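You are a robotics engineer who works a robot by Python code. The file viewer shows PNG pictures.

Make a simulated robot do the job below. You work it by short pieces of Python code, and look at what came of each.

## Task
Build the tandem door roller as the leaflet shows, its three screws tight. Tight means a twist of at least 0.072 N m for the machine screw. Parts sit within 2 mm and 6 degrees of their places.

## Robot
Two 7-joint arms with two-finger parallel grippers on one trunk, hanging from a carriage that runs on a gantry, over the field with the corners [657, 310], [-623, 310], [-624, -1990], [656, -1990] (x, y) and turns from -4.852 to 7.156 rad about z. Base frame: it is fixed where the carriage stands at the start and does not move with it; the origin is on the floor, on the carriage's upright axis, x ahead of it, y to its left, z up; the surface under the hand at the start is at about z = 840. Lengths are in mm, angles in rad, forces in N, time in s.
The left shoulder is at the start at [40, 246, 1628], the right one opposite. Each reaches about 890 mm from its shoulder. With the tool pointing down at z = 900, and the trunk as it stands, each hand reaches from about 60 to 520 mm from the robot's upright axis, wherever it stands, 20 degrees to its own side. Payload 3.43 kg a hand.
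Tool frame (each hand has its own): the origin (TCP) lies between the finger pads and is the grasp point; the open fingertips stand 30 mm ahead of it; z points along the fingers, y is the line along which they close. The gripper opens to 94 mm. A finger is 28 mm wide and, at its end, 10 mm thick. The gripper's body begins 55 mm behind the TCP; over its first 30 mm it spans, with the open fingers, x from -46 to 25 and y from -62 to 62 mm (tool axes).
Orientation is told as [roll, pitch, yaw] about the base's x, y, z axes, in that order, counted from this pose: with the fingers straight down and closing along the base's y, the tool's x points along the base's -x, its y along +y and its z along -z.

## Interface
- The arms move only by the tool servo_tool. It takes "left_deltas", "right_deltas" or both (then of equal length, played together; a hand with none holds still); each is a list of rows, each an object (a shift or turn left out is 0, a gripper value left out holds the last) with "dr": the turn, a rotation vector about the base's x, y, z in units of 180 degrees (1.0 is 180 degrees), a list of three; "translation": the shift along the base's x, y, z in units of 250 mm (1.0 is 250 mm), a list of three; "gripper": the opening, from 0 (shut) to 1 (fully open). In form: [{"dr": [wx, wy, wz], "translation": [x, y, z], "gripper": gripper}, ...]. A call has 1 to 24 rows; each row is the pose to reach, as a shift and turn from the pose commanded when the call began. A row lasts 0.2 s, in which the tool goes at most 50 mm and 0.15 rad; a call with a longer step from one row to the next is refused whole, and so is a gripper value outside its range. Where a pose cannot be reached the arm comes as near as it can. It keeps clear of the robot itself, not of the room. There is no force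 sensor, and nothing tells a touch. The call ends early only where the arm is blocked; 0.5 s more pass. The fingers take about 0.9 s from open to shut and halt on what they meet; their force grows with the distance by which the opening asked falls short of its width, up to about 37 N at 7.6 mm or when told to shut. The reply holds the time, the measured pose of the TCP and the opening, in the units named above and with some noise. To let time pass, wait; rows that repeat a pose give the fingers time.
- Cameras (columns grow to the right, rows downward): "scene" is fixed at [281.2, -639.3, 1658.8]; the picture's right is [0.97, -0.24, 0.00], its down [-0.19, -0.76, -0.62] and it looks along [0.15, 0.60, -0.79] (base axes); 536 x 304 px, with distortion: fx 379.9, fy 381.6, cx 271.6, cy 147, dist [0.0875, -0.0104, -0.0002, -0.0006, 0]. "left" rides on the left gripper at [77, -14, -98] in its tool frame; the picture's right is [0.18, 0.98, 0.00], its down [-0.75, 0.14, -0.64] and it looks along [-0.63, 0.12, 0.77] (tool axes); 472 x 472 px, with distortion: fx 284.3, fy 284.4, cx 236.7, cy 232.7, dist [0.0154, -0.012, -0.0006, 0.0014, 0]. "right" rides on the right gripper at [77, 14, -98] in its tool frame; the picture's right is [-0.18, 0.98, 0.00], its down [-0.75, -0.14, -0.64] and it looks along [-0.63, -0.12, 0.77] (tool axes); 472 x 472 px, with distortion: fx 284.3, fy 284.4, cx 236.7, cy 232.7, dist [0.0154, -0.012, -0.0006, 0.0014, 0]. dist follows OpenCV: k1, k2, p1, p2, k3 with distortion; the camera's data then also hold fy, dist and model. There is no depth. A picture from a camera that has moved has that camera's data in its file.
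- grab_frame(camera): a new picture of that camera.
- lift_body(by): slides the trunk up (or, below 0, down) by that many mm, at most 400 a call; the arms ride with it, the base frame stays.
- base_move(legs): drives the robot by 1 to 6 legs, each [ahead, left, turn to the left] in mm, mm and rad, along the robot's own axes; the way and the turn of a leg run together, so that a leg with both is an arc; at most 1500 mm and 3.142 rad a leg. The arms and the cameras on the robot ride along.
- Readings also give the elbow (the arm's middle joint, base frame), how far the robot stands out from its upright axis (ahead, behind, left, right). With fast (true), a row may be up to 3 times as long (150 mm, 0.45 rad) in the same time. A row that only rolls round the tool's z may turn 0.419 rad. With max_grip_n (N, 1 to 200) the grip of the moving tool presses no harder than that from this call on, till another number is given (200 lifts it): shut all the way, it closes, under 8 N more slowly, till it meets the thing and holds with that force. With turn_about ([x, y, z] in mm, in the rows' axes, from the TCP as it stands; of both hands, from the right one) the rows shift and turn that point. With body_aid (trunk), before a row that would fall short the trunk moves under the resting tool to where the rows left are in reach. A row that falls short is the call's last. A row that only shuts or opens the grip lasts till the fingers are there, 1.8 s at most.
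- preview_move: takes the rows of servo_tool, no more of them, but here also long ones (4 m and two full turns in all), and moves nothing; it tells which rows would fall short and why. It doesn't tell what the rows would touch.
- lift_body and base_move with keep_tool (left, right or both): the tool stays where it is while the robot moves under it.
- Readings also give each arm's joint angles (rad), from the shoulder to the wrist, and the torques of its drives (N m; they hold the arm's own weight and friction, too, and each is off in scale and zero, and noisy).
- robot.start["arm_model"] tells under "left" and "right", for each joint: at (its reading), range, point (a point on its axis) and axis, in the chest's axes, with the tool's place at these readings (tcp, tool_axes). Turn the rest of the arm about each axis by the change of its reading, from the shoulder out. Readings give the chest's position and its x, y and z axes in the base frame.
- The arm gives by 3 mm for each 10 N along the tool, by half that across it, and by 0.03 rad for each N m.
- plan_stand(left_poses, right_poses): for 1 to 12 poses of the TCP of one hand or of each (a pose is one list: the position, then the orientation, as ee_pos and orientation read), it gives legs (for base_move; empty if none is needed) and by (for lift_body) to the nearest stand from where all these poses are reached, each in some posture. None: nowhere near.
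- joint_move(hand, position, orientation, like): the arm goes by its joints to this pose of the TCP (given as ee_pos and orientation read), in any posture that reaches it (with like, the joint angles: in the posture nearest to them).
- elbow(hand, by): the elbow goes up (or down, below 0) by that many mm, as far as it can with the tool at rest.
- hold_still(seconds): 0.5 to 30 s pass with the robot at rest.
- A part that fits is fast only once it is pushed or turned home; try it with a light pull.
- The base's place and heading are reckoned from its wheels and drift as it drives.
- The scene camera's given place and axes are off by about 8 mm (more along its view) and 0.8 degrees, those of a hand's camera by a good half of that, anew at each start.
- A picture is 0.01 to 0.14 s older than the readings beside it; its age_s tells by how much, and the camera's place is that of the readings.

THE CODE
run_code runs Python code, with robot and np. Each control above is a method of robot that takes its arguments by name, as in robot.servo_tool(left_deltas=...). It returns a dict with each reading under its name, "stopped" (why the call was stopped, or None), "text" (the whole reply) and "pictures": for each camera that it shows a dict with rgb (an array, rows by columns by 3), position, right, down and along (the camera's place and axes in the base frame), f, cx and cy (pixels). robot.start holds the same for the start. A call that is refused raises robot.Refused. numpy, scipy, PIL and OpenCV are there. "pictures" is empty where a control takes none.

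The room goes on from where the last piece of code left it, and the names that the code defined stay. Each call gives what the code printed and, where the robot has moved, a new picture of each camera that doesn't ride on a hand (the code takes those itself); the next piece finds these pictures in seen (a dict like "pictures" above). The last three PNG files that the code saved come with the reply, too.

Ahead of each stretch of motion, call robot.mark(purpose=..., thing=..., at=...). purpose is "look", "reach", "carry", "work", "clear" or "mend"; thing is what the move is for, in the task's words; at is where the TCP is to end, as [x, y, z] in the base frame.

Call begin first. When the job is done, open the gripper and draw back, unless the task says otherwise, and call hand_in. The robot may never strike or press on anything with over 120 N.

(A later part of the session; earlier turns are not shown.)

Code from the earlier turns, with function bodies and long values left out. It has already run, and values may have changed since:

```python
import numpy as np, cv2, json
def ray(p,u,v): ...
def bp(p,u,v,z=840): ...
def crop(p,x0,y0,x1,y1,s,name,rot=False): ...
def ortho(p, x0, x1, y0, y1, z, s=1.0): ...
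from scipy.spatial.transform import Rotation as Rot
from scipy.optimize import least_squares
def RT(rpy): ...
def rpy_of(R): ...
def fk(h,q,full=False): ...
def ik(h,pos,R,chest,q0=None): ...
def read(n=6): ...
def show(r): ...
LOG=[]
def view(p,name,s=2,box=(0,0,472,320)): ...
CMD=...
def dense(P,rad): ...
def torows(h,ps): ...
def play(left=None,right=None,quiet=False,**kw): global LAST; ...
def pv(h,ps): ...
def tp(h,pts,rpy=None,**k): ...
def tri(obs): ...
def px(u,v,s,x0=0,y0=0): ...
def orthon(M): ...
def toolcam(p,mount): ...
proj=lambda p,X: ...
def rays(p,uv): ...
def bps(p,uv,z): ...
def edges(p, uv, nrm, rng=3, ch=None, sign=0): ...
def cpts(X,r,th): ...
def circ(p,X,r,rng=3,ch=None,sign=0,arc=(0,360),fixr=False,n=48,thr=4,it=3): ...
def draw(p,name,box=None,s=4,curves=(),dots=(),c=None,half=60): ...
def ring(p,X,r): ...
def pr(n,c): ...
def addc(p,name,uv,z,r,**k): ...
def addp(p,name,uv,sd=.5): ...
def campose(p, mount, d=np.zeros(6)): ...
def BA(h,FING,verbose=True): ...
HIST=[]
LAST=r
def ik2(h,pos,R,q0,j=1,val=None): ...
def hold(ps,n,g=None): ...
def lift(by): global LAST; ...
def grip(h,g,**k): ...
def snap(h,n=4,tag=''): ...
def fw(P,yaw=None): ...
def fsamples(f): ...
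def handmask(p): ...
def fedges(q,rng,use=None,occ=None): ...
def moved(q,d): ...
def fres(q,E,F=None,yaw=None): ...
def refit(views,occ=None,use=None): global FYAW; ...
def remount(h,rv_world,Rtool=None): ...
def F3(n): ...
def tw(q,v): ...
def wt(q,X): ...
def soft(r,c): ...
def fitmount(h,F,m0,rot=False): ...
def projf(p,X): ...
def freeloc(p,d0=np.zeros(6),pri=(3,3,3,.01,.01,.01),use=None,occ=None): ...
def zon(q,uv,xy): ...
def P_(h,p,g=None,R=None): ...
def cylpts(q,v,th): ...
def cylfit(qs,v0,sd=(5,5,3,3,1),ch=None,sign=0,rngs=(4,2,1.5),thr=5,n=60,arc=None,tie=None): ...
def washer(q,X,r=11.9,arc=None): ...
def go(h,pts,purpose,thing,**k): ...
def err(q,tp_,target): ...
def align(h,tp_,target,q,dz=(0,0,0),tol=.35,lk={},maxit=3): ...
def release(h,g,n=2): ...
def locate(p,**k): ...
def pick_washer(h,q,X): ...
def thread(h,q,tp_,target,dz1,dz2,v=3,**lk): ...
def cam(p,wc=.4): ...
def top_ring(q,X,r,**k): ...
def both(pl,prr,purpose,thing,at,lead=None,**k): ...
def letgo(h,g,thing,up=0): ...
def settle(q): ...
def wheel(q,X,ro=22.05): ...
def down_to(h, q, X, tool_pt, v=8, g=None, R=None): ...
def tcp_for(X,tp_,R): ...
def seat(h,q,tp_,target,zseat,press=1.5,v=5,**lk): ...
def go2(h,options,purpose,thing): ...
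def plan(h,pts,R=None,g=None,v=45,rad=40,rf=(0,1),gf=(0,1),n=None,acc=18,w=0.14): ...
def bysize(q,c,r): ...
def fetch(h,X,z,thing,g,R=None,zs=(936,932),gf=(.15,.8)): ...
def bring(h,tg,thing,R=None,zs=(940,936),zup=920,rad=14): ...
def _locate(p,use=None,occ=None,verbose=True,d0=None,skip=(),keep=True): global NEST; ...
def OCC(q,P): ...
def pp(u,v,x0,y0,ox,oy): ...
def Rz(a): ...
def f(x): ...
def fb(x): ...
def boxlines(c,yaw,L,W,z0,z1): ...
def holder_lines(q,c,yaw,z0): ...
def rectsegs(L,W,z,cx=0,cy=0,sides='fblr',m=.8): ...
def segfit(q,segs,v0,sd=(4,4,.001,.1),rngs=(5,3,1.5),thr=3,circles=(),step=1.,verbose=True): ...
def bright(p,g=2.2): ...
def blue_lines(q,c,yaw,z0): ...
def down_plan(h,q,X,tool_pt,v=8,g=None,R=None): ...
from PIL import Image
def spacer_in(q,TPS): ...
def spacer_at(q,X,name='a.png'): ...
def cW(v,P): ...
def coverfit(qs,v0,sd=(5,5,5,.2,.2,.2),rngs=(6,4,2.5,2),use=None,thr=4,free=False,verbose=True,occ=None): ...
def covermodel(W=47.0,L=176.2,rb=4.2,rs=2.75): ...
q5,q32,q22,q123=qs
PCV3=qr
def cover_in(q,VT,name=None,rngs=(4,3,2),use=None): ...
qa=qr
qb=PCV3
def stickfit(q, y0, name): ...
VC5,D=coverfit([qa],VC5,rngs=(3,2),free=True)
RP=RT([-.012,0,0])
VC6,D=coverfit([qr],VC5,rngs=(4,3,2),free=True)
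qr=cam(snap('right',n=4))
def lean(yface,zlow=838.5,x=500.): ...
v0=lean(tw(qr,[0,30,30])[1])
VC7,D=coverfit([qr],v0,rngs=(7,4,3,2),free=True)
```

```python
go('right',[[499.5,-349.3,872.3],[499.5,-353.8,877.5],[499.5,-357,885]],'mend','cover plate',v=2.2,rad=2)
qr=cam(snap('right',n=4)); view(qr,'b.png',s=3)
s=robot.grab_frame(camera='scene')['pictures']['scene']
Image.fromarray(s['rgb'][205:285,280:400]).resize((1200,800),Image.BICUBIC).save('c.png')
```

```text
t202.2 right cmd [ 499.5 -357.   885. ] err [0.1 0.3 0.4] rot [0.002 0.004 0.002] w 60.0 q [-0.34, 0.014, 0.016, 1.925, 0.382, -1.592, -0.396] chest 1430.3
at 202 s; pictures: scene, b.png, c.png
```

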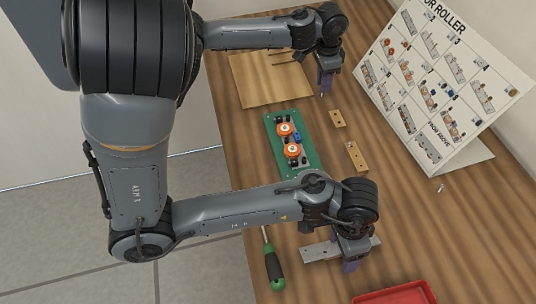

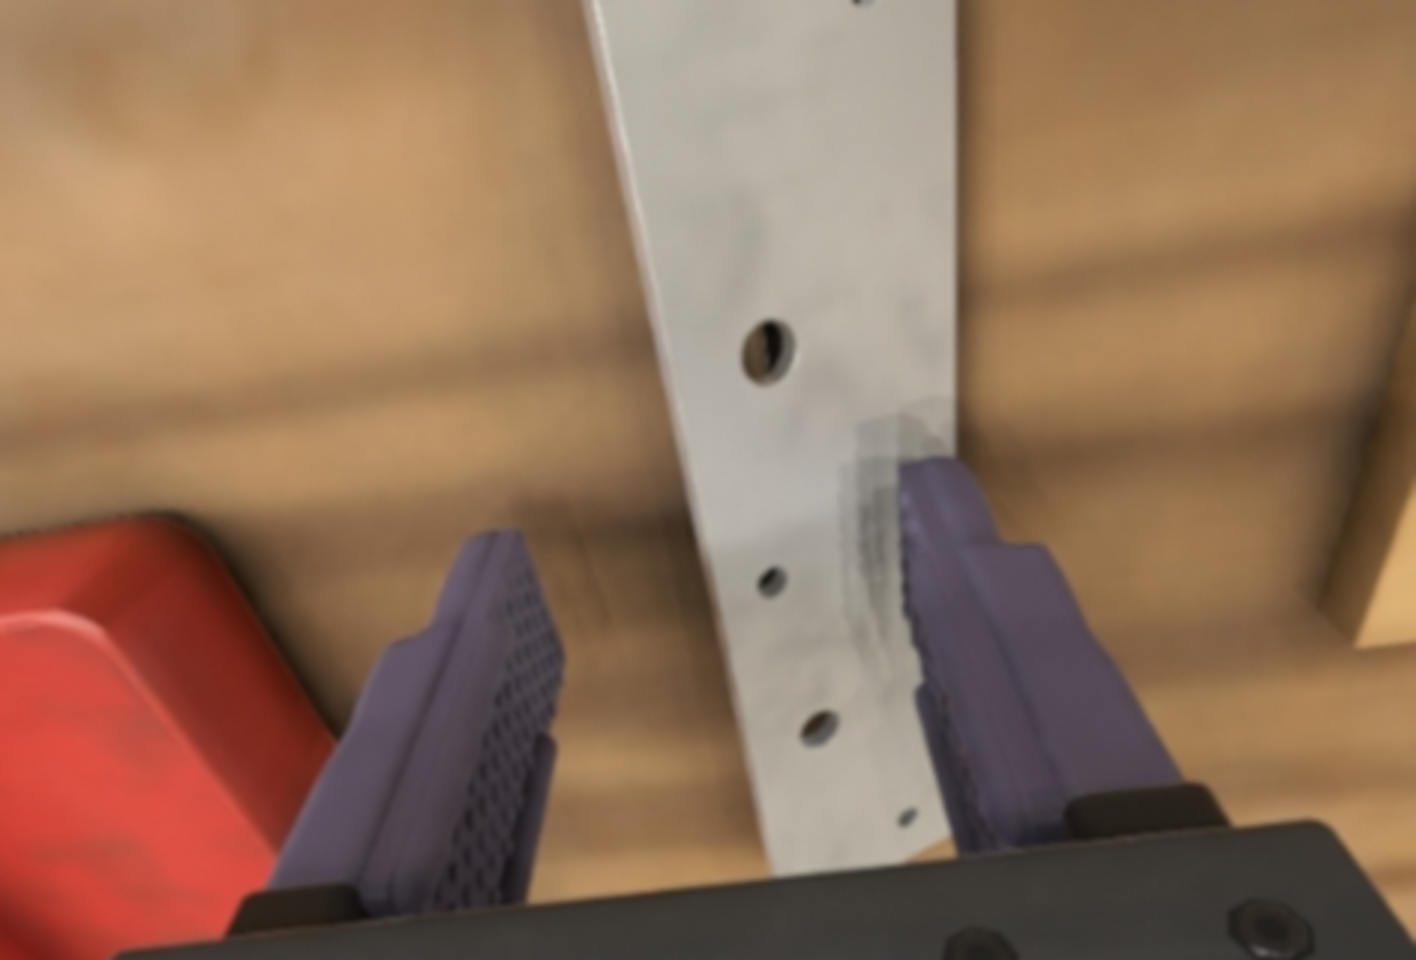

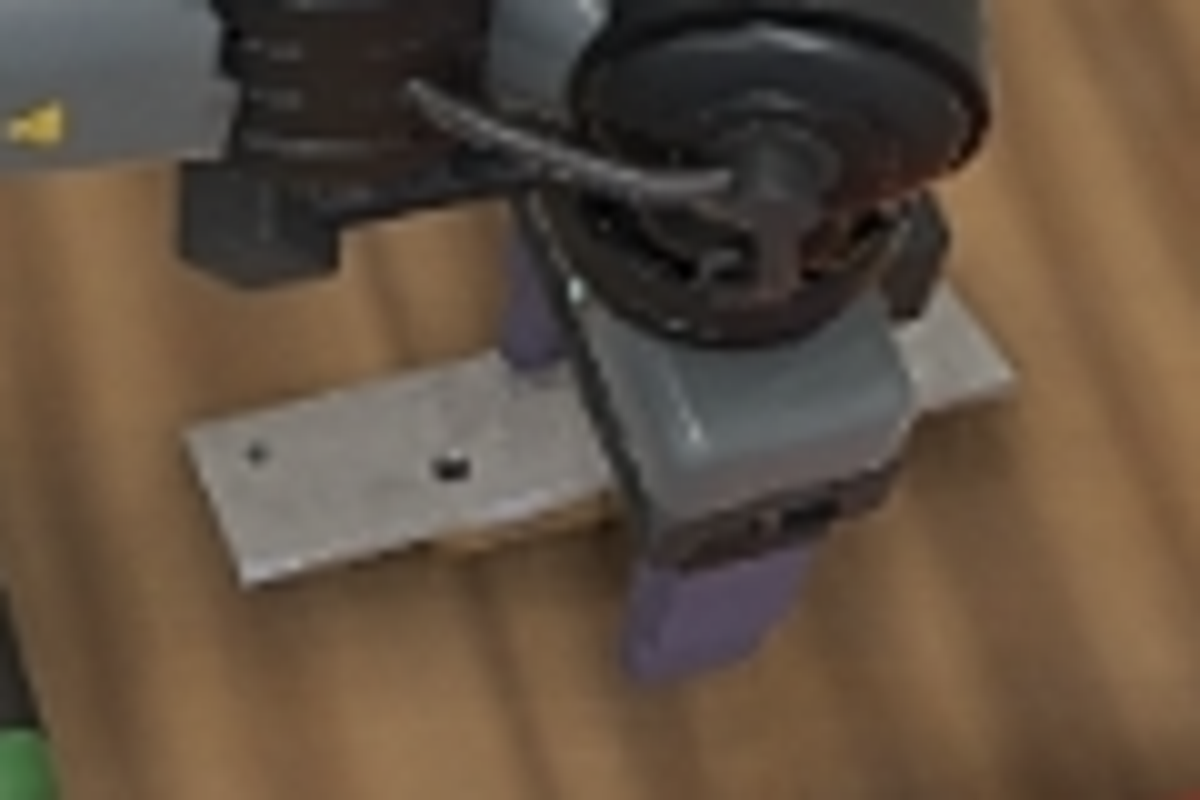

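```python
VC8,D=coverfit([qr],VC7,rngs=(7,4,3,2),free=True); print(cW(VC8,np.array([[23.5,0,0],[-23.5,0,0]])).round(2))
draw(qr,'a.png',s=3,dots=[(D[0][2],'red')])
for h in HIST[-9:]:
    if h['h']=='right': print(h['t'],h['cmd'].round(1),h['e'].round(1),h['er'].round(3),h['tq'])
print(LAST['text'])
```

```text
cover [ 500.79 -336.25  852.03] rpy [-0.009   0.5039  1.5695] dims [ 49.75 176.97   4.24   2.6 ] sd [0.108 0.02  0.187 0.003 0.003 0.001] med 0.12 [150]
[[ 500.81 -315.68  840.69]
 [ 500.76 -356.83  863.38]]
190.5 [ 498.  -323.4  889.5] [-0.9  0.8  0. ] [-0.002 -0.004  0.004] [ 6.68  0.91  3.77 12.31  0.59 -0.04 -0.2 ]
191.8 [ 498.9 -328.4  876.6] [0.  1.7 3.8] [ 0.007 -0.001  0.005] [ 4.89  1.68  3.82  9.62  0.57  0.31 -0.15]
192.7 [ 498.7 -331.7  875.5] [0.6 0.5 0.8] [-0.005 -0.003 -0.001] [ 6.26  0.58  2.48 12.26  0.6   0.09 -0.18]
193.8 [ 498.7 -331.7  875.5] [-0.1  0.1 -0.1] [ 0.001 -0.001  0.   ] [ 5.9   0.16  2.83 12.61  0.52  0.   -0.22]
196.3 [ 497.2 -334.1  907.9] [-0.5  0.9  0.5] [-0.002  0.001  0.001] [ 6.64 -1.51 -0.82 12.42  0.24 -0.13 -0.12]
198.4 [ 499. -333.  872.] [-0.1  0.4 -0.5] [0.002 0.005 0.001] [ 5.79 -1.35  0.57 12.99  0.34  0.1  -0.19]
200.1 [ 499.5 -347.5  869.2] [0.4 4.1 0.6] [0.012 0.004 0.002] [ 5.3   0.55  2.68 11.58  0.58  0.43 -0.18]
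202.2 [ 499.5 -357.   885. ] [0.1 0.3 0.4] [0.002 0.004 0.002] [ 5.290e+00 -3.400e-01  8.000e-01  1.305e+01  3.500e-01  1.000e-02
 -1.700e-01]
clock: 202.2
left_ee_pos: [619.9, 127.5, 906.9]
left_orientation: [0.0, -0.003, -0.003]
left_gripper_width: 22.7
left_joint angles: [0.005, 0.021, -0.183, 1.674, 0.211, -1.676, -0.024]
left_joint torques: [9.29, -0.54, 0.83, 6.76, 0.1, -0.03, 0.05]
left_elbow: [262.7, 175.8, 1090.7]
right_ee_pos: [499.6, -356.7, 885.4]
right_orientation: [-0.01, 0.004, 0.002]
right_gripper_width: 60.0
right_joint angles: [-0.34, 0.014, 0.016, 1.925, 0.382, -1.592, -0.396]
right_joint torques: [5.29, -0.34, 0.8, 13.05, 0.35, 0.01, -0.17]
right_elbow: [143.2, -318.2, 1098.3]
right joints allow a turn about the tool's z of: [4.189, -3.84]
trunk travel left (down, up): [-583.0, 198.0]
robot x, y, heading: [190.5, -67.5, -0.007]
stands out: [476.0, 99.0, 306.0, 335.0]
chest position: [188.2, -68.7, 1430.3]
chest axes: [[1.0, -0.0047, 0.0], [0.0047, 1.0, 0.0], [0.0, 0.0, 1.0]]
at 202 s; pictures: a.png
```

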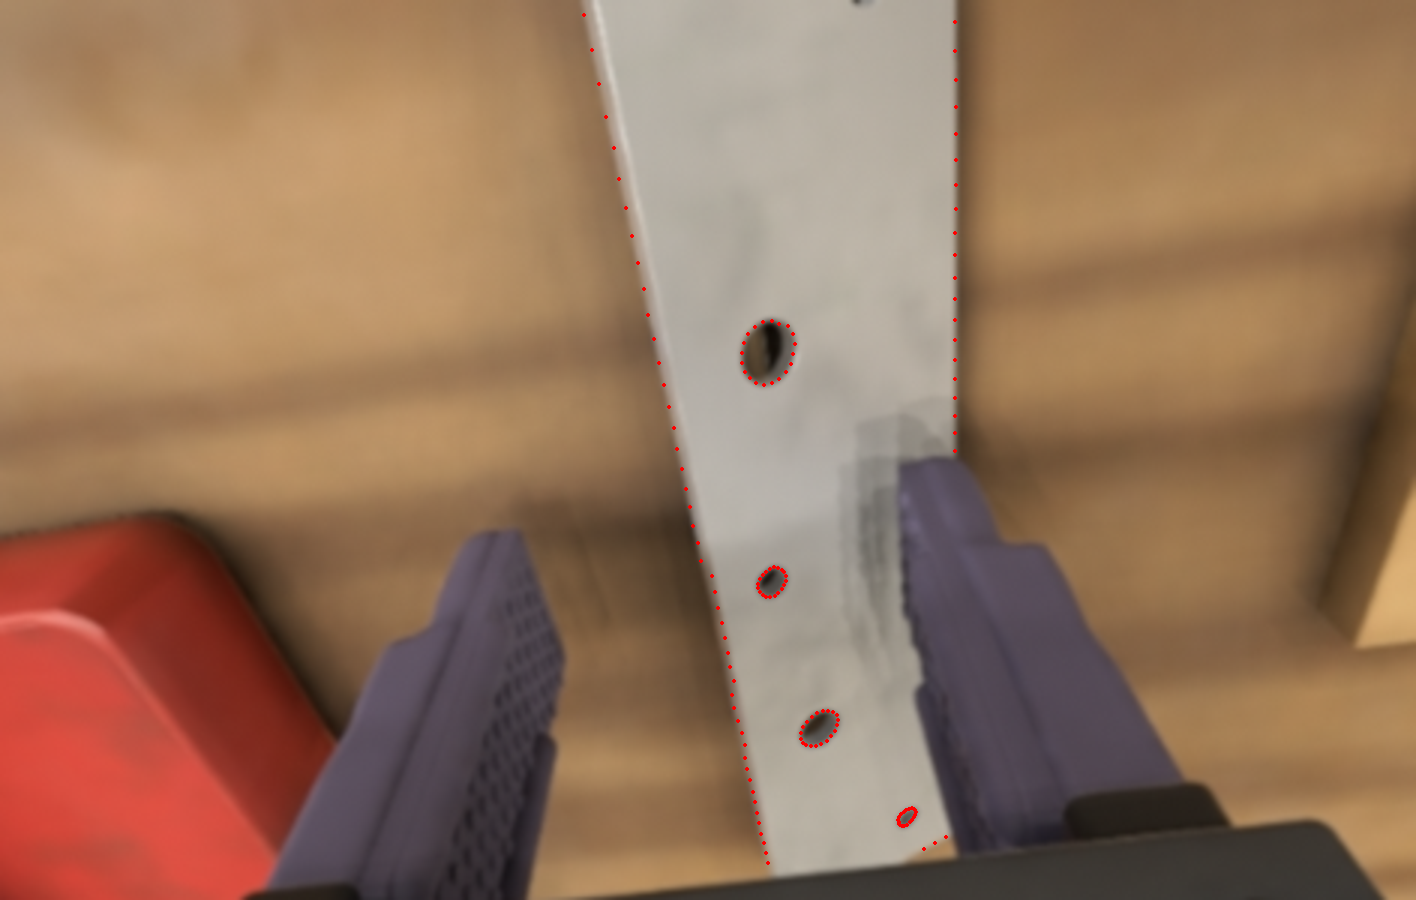

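```python
RS=RT([-.25,0,0])
Ts=np.array([500,-354,855.4])-RS@np.array([0,-21,31.3]); print(Ts)
ps=plan('right',[[499.5,-355,898],[500,Ts[1],895],Ts+[0,0,8]],R=RS,rf=(.2,.8),g=42/94,gf=(.1,.6),v=12,rad=6,w=.1)
last=ps[-1]
ps+=[dict(p=Ts+[0,0,z],R=RS,g=42/94) for z in (6,4,2,.7,0)]
print(pv('right',ps))
robot.mark(purpose='mend',thing='cover plate',at=[float(x) for x in Ts])
play(right=ps)
qr=cam(snap('right',n=4)); view(qr,'b.png',s=3)
VC9,D=coverfit([qr],np.r_[500.5,-336.3,856.5,0,0,np.pi/2],rngs=(8,5,3,2),free=True); print(cW(VC9,np.array([[23.5,0,0],[-23.5,0,0]])).round(2))
draw(qr,'a.png',s=3,dots=[(D[0][2],'red')])
```

```text
[ 500.         -325.90909522  880.53147566]
every row is in reach
t204.8 right cmd [ 500.  -325.9  880.5] err [0.2 0.7 0.2] rot [ 0.001  0.003 -0.001] w 42.1 q [-0.22, 0.408, -0.508, 1.89, 0.463, -1.637, 0.117] chest 1430.3
cover [ 492.99 -327.61  871.06] rpy [0.0405 0.0528 1.6574] dims [ 46.59 176.2    5.35   2.9 ] sd [0.432 0.26  0.863 0.051 0.042 0.016] med 0.38 [31]
[[ 490.96 -304.23  869.82]
 [ 495.02 -350.99  872.3 ]]
at 205 s; pictures: scene, b.png, a.png
```

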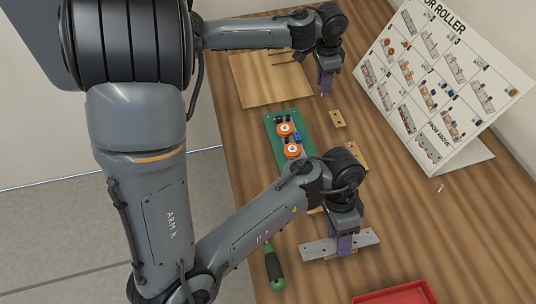

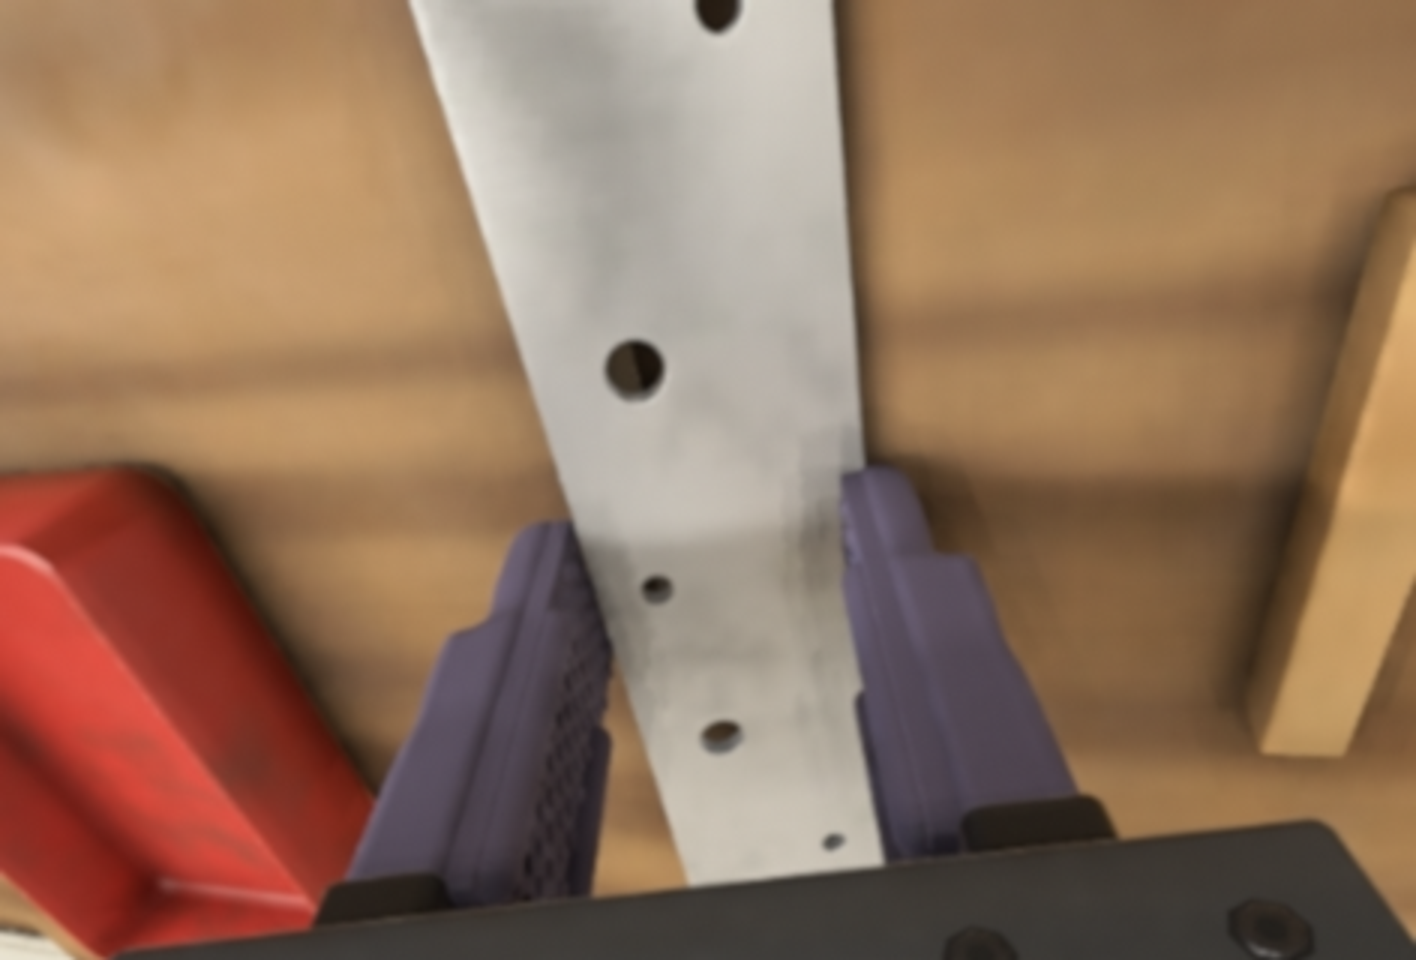

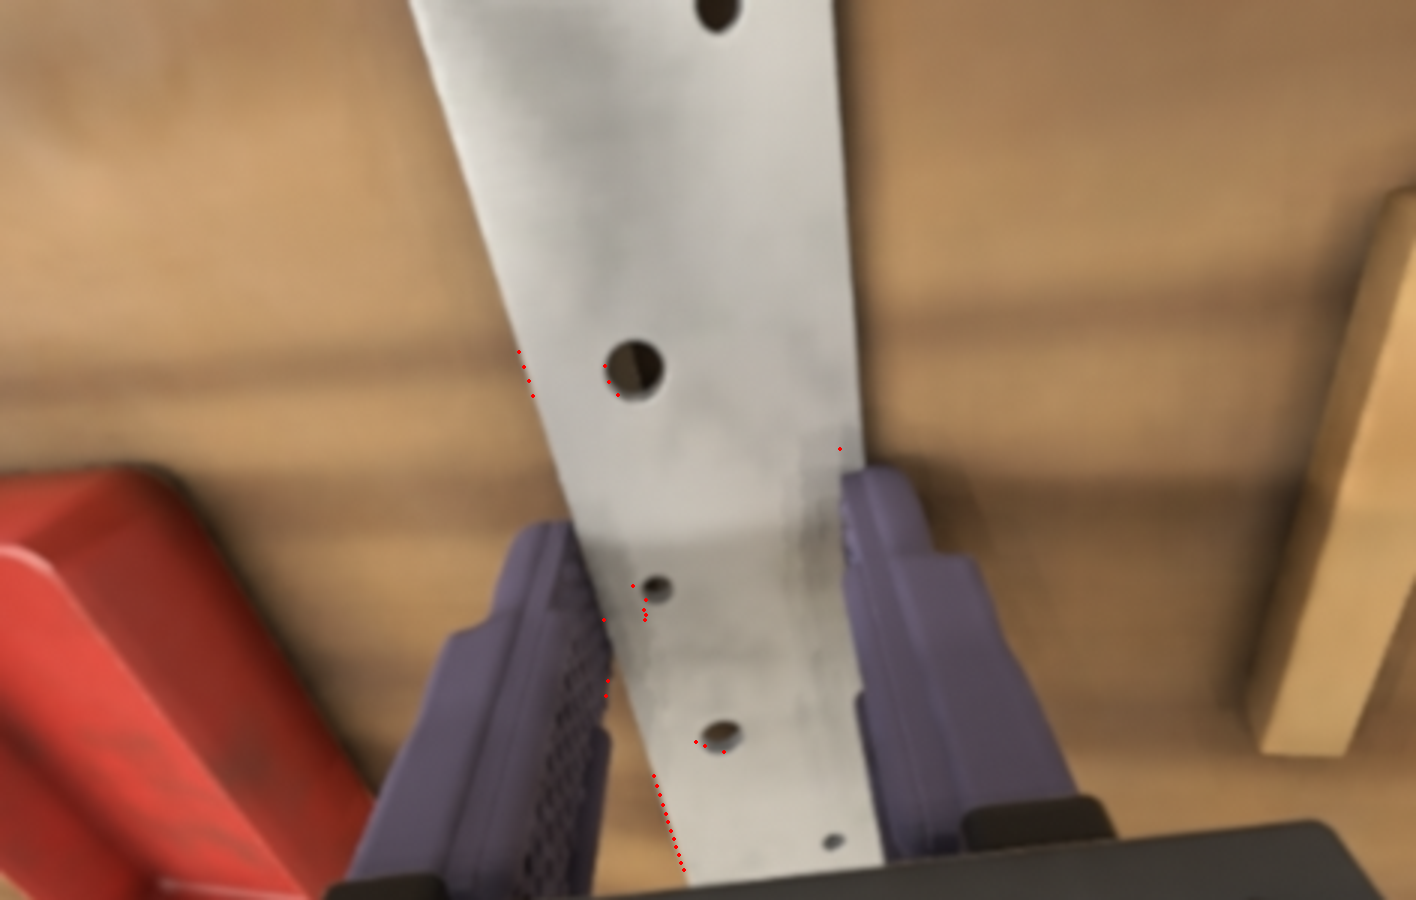

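```python
def cover_from(q,pts,v0):
    keys=dict(b1=(-8.5,36.05),b2=(-8.5,-36.05),s0=(-13.47,0),c1=(10.53,74.2),c2=(10.53,-74.2))
    U=np.array([px(*pts[k],3) for k in pts]); PP=np.array([[*keys[k],0] for k in pts])
    so=least_squares(lambda v:np.r_[(projf(q,cW(v,PP))-U).ravel(),(v-v0)/np.array([20,20,10,.5,.5,.5])],v0)
    v,D=coverfit([q],so.x,rngs=(4,3,2),free=True); print(cW(v,np.array([[23.5,0,0],[-23.5,0,0]])).round(2)); return v,D
VC9,D=cover_from(qr,dict(b1=(635,370),b2=(720,736),s0=(657,588),c1=(717,3),c2=(833,841)),VC8)
print('edges in tool',[wt(qr,X).round(2) for X in cW(VC9,np.array([[23.5,0,0],[-23.5,0,0]]))])
draw(qr,'a.png',s=3,dots=[(D[0][2],'red')])
print(HIST[-1]['tq'])
```

```text
cover [ 500.48 -330.22  850.61] rpy [-0.0019  0.3976  1.5688] dims [ 47.29 176.2    4.11   2.56] sd [0.07  0.046 0.132 0.004 0.003 0.001] med 0.09 [147]
[[ 500.52 -308.55  841.51]
 [ 500.44 -351.89  859.71]]
edges in tool [array([-0.84, 25.68, 33.51]), array([ -0.77, -20.8 ,  26.52])]
[ 7.01  0.86  3.39 12.58  0.6   0.03 -0.17]
at 205 s; pictures: a.png
```

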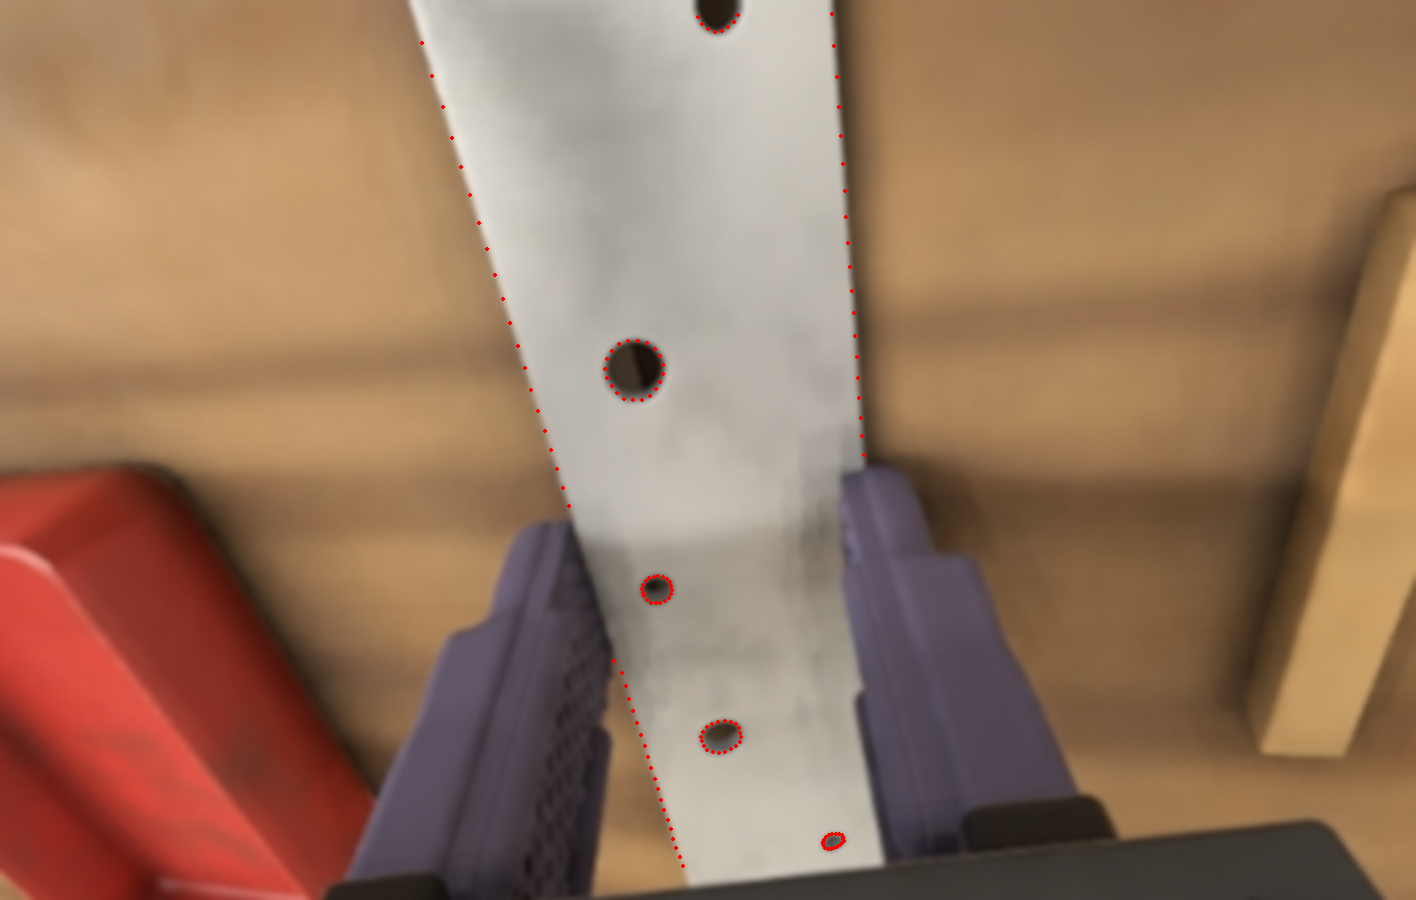

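```python
RS=RT([-.22,0,0]); w_=45.
TA=lambda y,z,w=w_: np.array([500,y,z])-RS@np.array([0,-w/2,31.3])
c0=CMD['right']['p']
ps=[P_('right',c0+[0,-.5,5]),P_('right',c0+[0,0,10],g=w_/94)]
ps+=[dict(p=TA(y,z),R=RS,g=w_/94) for y,z in ((-349.5,865.5),(-345.8,864),(-345.6,861.5),(-345.6,859.5),(-345.6,858),(-345.8,856.5),(-346.5,855.2),(-348,854.3),(-349.5,854.2),(-351,854.2))]
print(pv('right',ps))
robot.mark(purpose='mend',thing='cover plate',at=[float(x) for x in ps[-1]['p']])
play(right=ps)
qr=cam(snap('right',n=4)); view(qr,'b.png',s=3); print(HIST[-1]['tq'])
```

```text
every row is in reach
t207.6 right cmd [ 500.  -322.2  879.8] err [0.4 2.4 2. ] rot [-0.003  0.002 -0.001] w 45.0 q [-0.234, 0.382, -0.482, 1.899, 0.459, -1.632, 0.094] chest 1430.3
[ 3.93  1.95  3.44  9.32  0.58  0.03 -0.19]
at 208 s; pictures: scene, b.png
```

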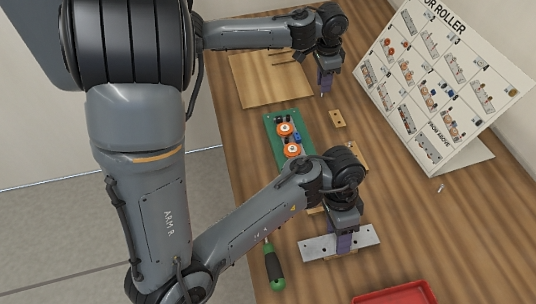

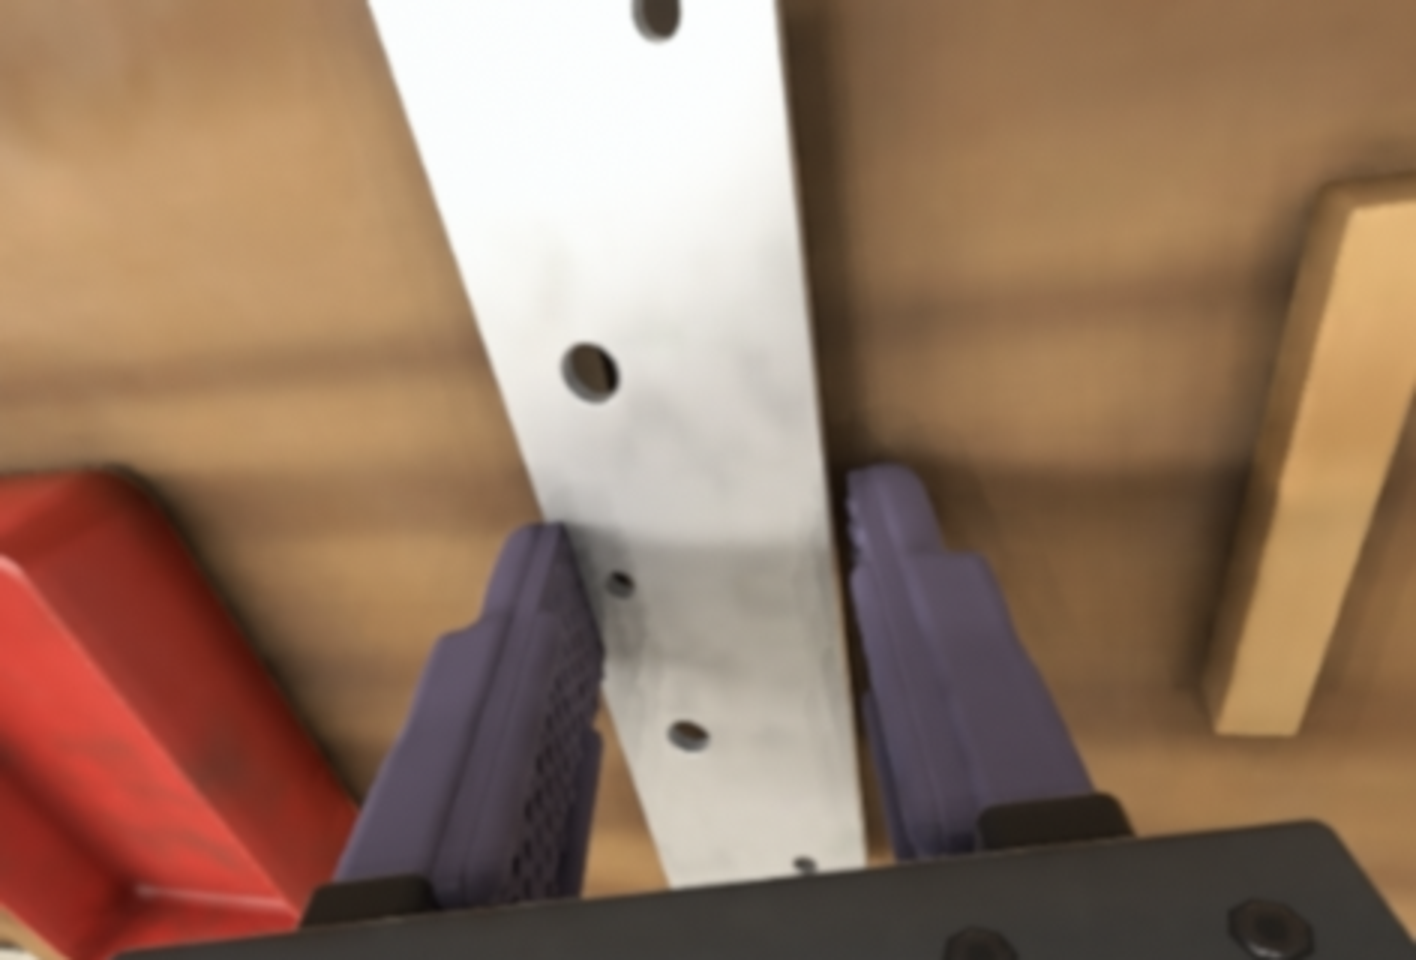

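```python
qr=cam(LOG[-1],wc=0)
VC10,D=cover_from(qr,dict(b1=(591,372),b2=(688,735),s0=(620,583),c1=(656,10),c2=(804,864)),np.r_[500.5,-331,856.5,0,0,np.pi/2])
print('edges in tool',[wt(qr,X).round(2) for X in cW(VC10,np.array([[23.5,0,0],[-23.5,0,0]]))])
print('A',tw(qr,[0,-22.5,31.3]),'B',tw(qr,[0,22.5,31.3]))
draw(qr,'a.png',s=3,dots=[(D[0][2],'red')])
```

```text
cover [ 500.05 -330.03  855.71] rpy [-0.0102  0.0125  1.5755] dims [ 47.52 176.2    4.22   2.73] sd [0.062 0.05  0.143 0.005 0.004 0.001] med 0.12 [163]
[[ 499.94 -306.54  855.42]
 [ 500.16 -353.53  856.  ]]
edges in tool [array([-0.12, 18.78, 22.98]), array([ -0.36, -27.18,  32.81])]
A [ 499.80562667 -348.63506911  856.43696714] B [ 499.8103718  -304.7506646   846.47910501]
at 208 s; pictures: a.png
```

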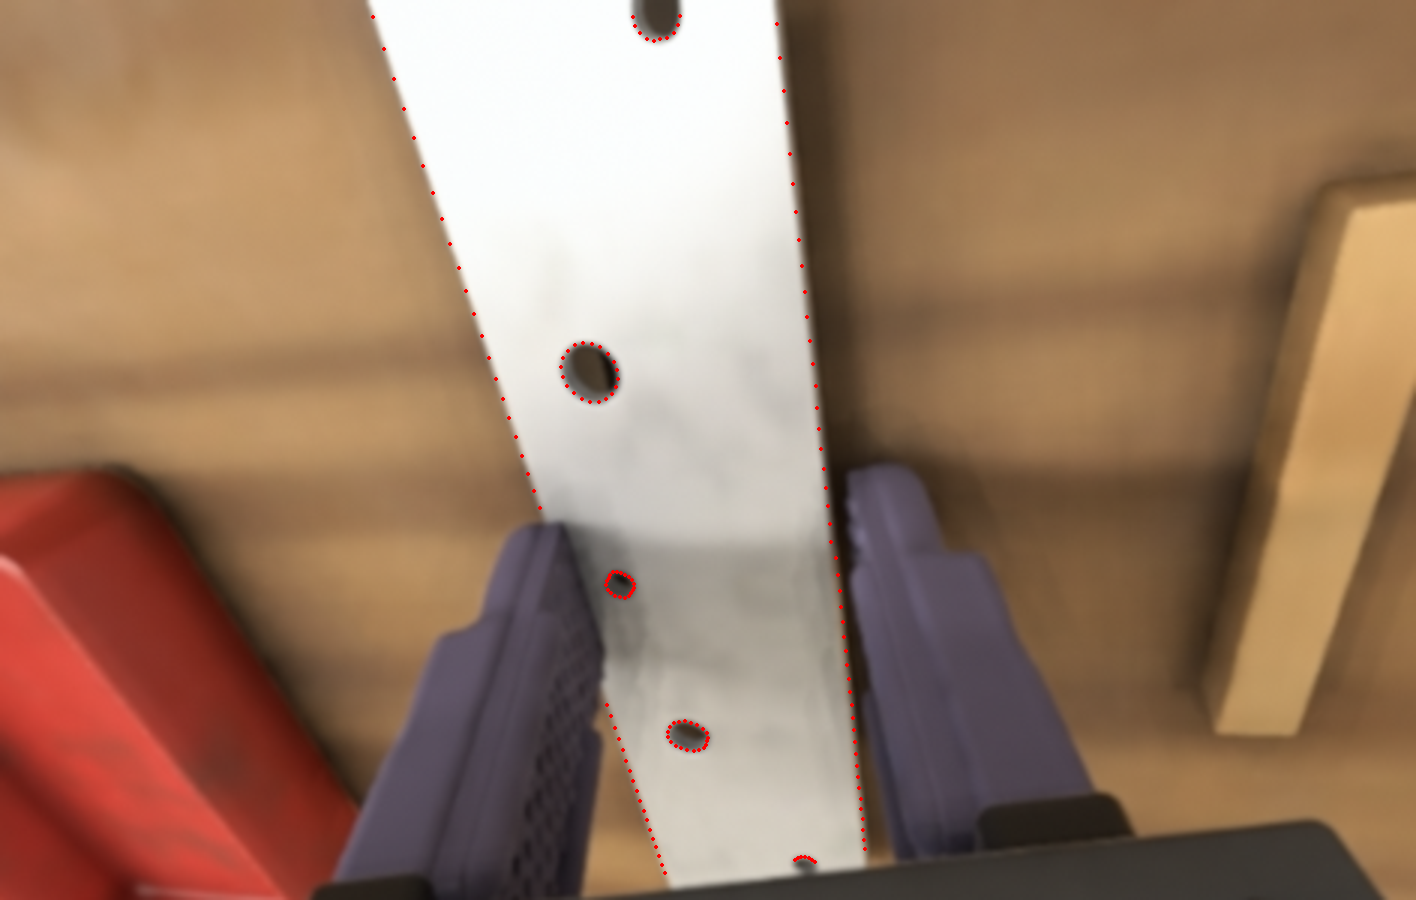

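```python
w_=41.5
ps=[dict(p=TA(-351,854.2,43.2),R=RS,g=w_/94),dict(p=TA(-351,854.3,w_),R=RS,g=w_/94),dict(p=TA(-351.3,854.4,w_),R=RS,g=w_/94)]
ps+=[dict(p=TA(y,z,w_),R=RS,g=w_/94) for y,z in ((-352.5,854.6),(-354.5,854.9),(-357,855.2),(-359.5,855.4),(-362,855.5),(-364.5,855.6),(-366.8,855.7),(-368.3,855.7))]
print(pv('right',ps))
robot.mark(purpose='mend',thing='cover plate',at=[float(x) for x in ps[-1]['p']])
play(right=ps)
qr=cam(snap('right',n=4),wc=0.2); view(qr,'b.png',s=3); print(HIST[-1]['tq'])
VC11,D=coverfit([qr],np.r_[500,-349.3,855.8,0,0,np.pi/2],rngs=(8,5,3,2),free=True)
print('edges in tool',[wt(qr,X).round(2) for X in cW(VC11,np.array([[23.5,0,0],[-23.5,0,0]]))])
draw(qr,'a.png',s=3,dots=[(D[0][2],'red')])
```

```text
every row is in reach
t210.5 right cmd [ 500.  -341.2  881.7] err [-0.4  2.2  1.6] rot [0.005 0.001 0.001] w 41.6 q [-0.274, 0.356, -0.389, 1.909, 0.445, -1.613, 0.019] chest 1430.3
[ 5.12  2.16  3.97 10.83  0.69  0.04 -0.2 ]
cover [ 495.62 -346.06  864.95] rpy [0.0634 0.0093 1.5401] dims [4.676e+01 1.762e+02 1.000e-02 5.060e+00] sd [0.26  0.261 1.156 0.081 0.081 0.005] med 0.07 [48]
edges in tool [array([ 3.53, 20.23, 13.92]), array([  5.07, -25.77,  23.45])]
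at 211 s; pictures: scene, b.png, a.png
```

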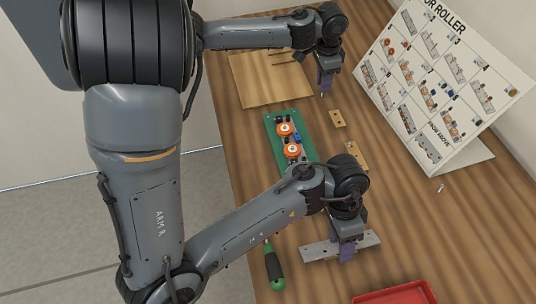

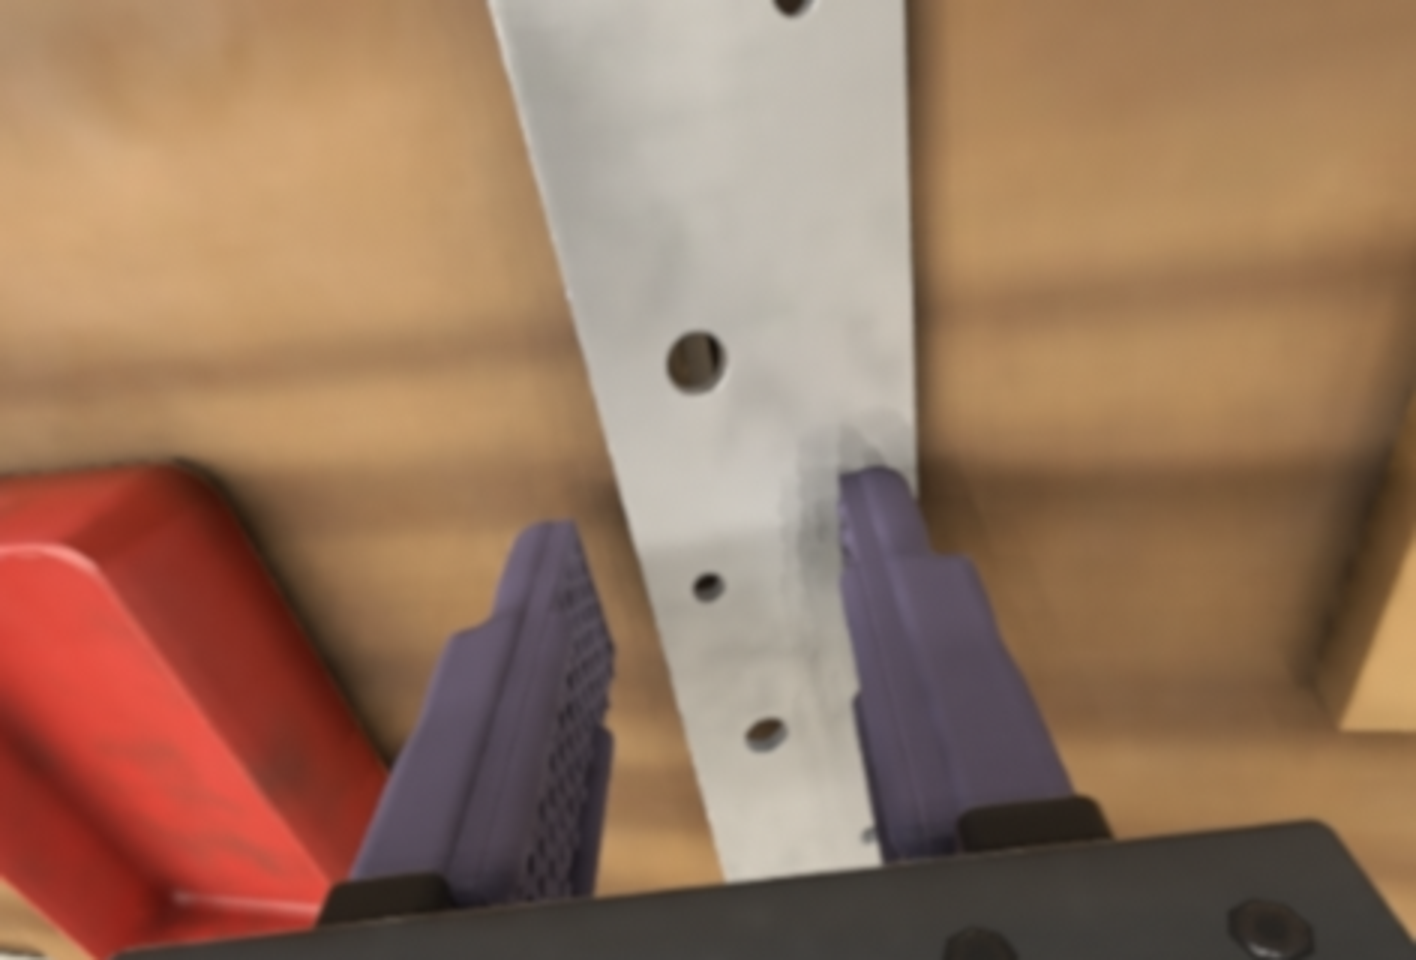

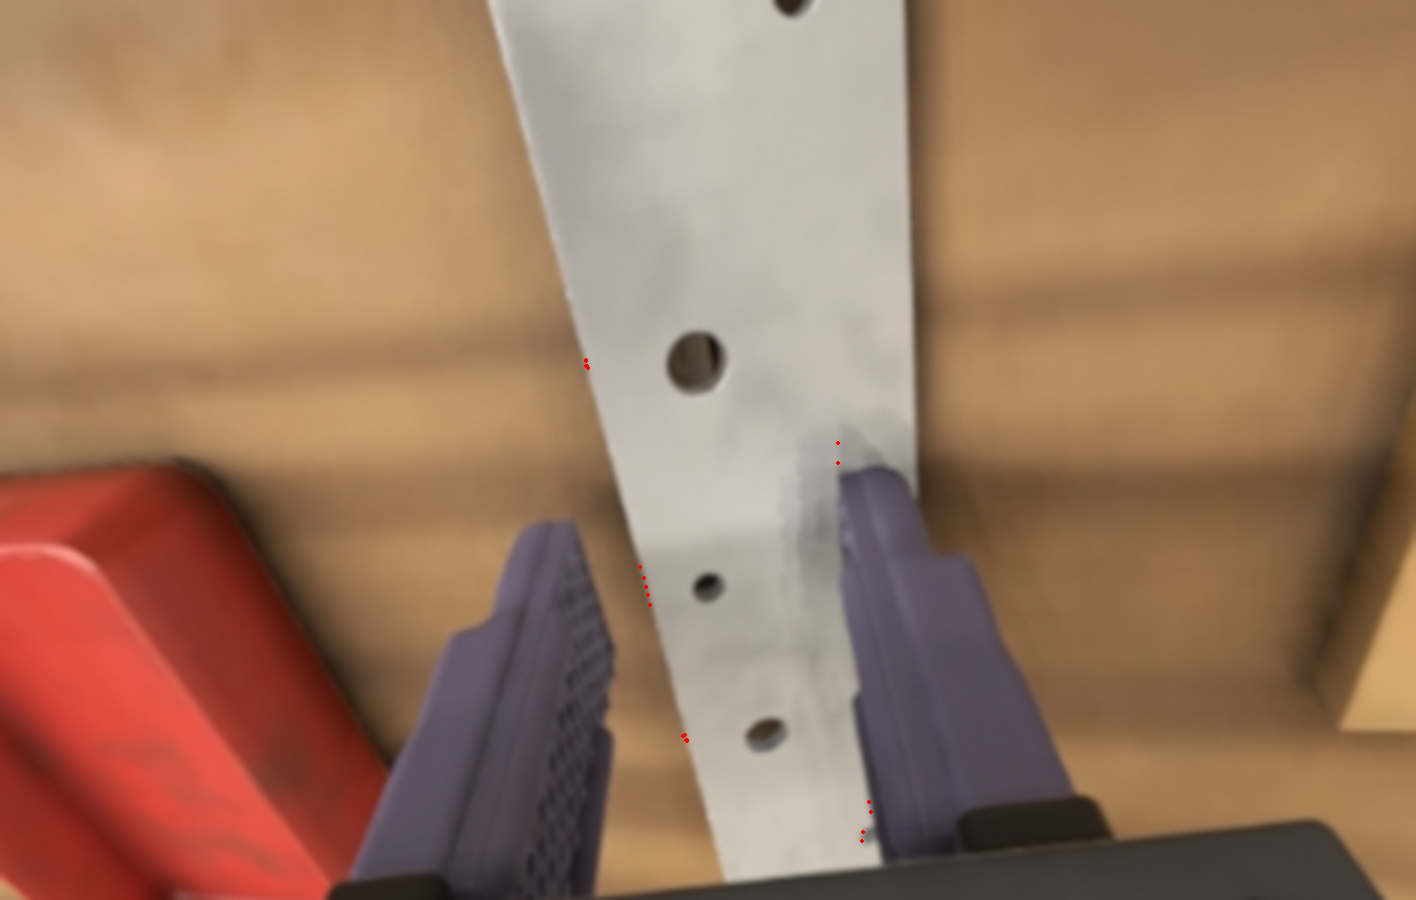

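```python
qr=cam(LOG[-1],wc=0)
VC11,D=cover_from(qr,dict(b1=(696,362),b2=(766,734),s0=(708,586),c1=(791,-12),c2=(872,835)),VC9)
print('edges in tool',[wt(qr,X).round(2) for X in cW(VC11,np.array([[23.5,0,0],[-23.5,0,0]]))])
print('A',tw(qr,[0,-20.8,31.3]),'B',tw(qr,[0,20.8,31.3]))
Rc_=Rot.from_rotvec(VC11[3:]).as_matrix(); print('B over plate',Rc_.T@(tw(qr,[0,20.8,31.3])-VC11[:3]))
draw(qr,'a.png',s=3,dots=[(D[0][2],'red')])
```

```text
cover [ 500.54 -334.19  851.97] rpy [0.003  0.4517 1.5711] dims [ 47.28 176.2    4.18   2.58] sd [0.099 0.044 0.163 0.004 0.004 0.001] med 0.09 [140]
[[ 500.54 -313.05  841.71]
 [ 500.55 -355.34  862.23]]
edges in tool [array([-0.73, 34.01, 34.72]), array([ -0.64, -11.66,  23.63])]
A [ 499.93198305 -365.89319258  856.66932963] B [ 499.84163156 -325.23810472  847.85368062]
B over plate [9.85511352 0.70078012 0.20439378]
at 211 s; pictures: a.png
```

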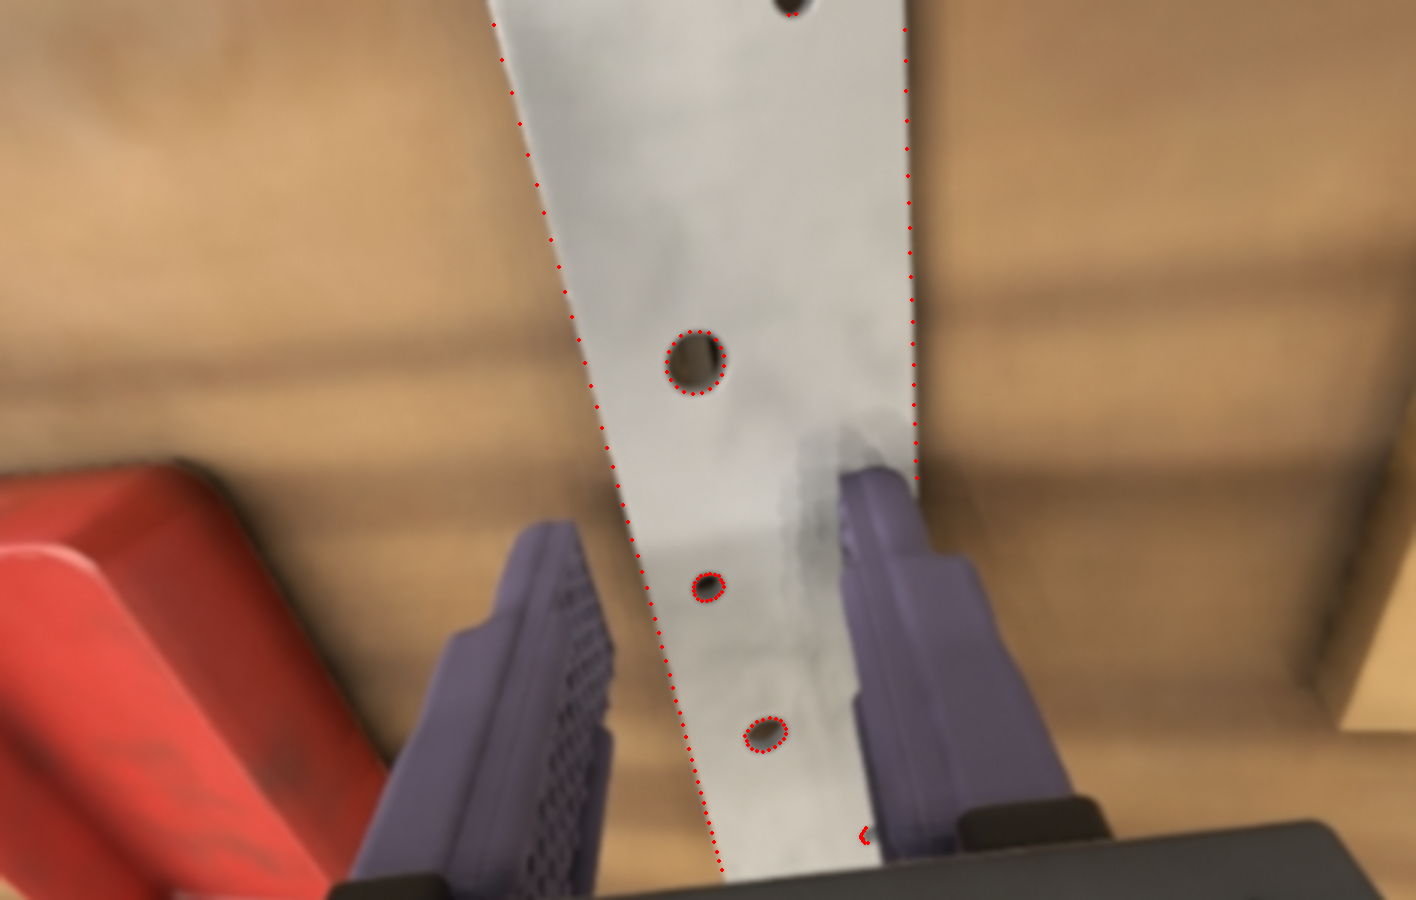

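```python
c0=CMD['right']['p']; RS0=RS
RS=RT([-.26,0,0]); w_=41.5
ps=[P_('right',c0+[0,0,6]),P_('right',c0+[0,4,12])]
ps+=[dict(p=TA(y,z,w_),R=RS,g=w_/94) for y,z in ((-354,867.5),(-349,866),(-348.3,863),(-348.3,861),(-348.3,859.3),(-348.3,857.6),(-348.6,856),(-349.3,854.6),(-351,853.9),(-353,853.8),(-354.5,853.8))]
print(pv('right',ps))
robot.mark(purpose='mend',thing='cover plate',at=[float(x) for x in ps[-1]['p']])
play(right=ps)
def look_cover(v0,w):
    global qr
    qr=cam(snap('right',n=4),wc=0); print(HIST[-1]['tq'])
    v,D=coverfit([qr],v0,rngs=(8,5,3,2),free=True); E=cW(v,np.array([[23.5,0,0],[-23.5,0,0]])); print(E.round(2))
    print('edges in tool',[wt(qr,X).round(2) for X in E]); print('A',tw(qr,[0,-w/2,31.3]).round(2),'B',tw(qr,[0,w/2,31.3]).round(2))
    draw(qr,'a.png',s=3,dots=[(D[0][2],'red')]); return v
VC12=look_cover(np.r_[500.3,-334.5,855.8,0,0,np.pi/2],41.5)
```

```text
every row is in reach
t213.4 right cmd [ 500.  -326.4  878.7] err [1.  2.8 1.8] rot [-0.004 -0.     0.001] w 40.9 q [-0.208, 0.428, -0.534, 1.89, 0.45, -1.644, 0.155] chest 1430.3
[ 4.16  2.71  3.72  8.57  0.63  0.08 -0.2 ]
cover [ 501.92 -334.78  856.01] rpy [-0.0086  0.0096  1.5775] dims [ 47.4  176.2    4.19   2.77] sd [0.06  0.053 0.162 0.006 0.005 0.001] med 0.1 [140]
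[[ 501.76 -311.28  855.79]
 [ 502.07 -358.28  856.24]]
edges in tool [array([-1.04, 18.66, 21.52]), array([ -1.33, -26.84,  33.32])]
A [ 500.74 -351.87  856.6 ] B [ 500.72 -311.81  845.8 ]
at 213 s; pictures: scene, a.png
```

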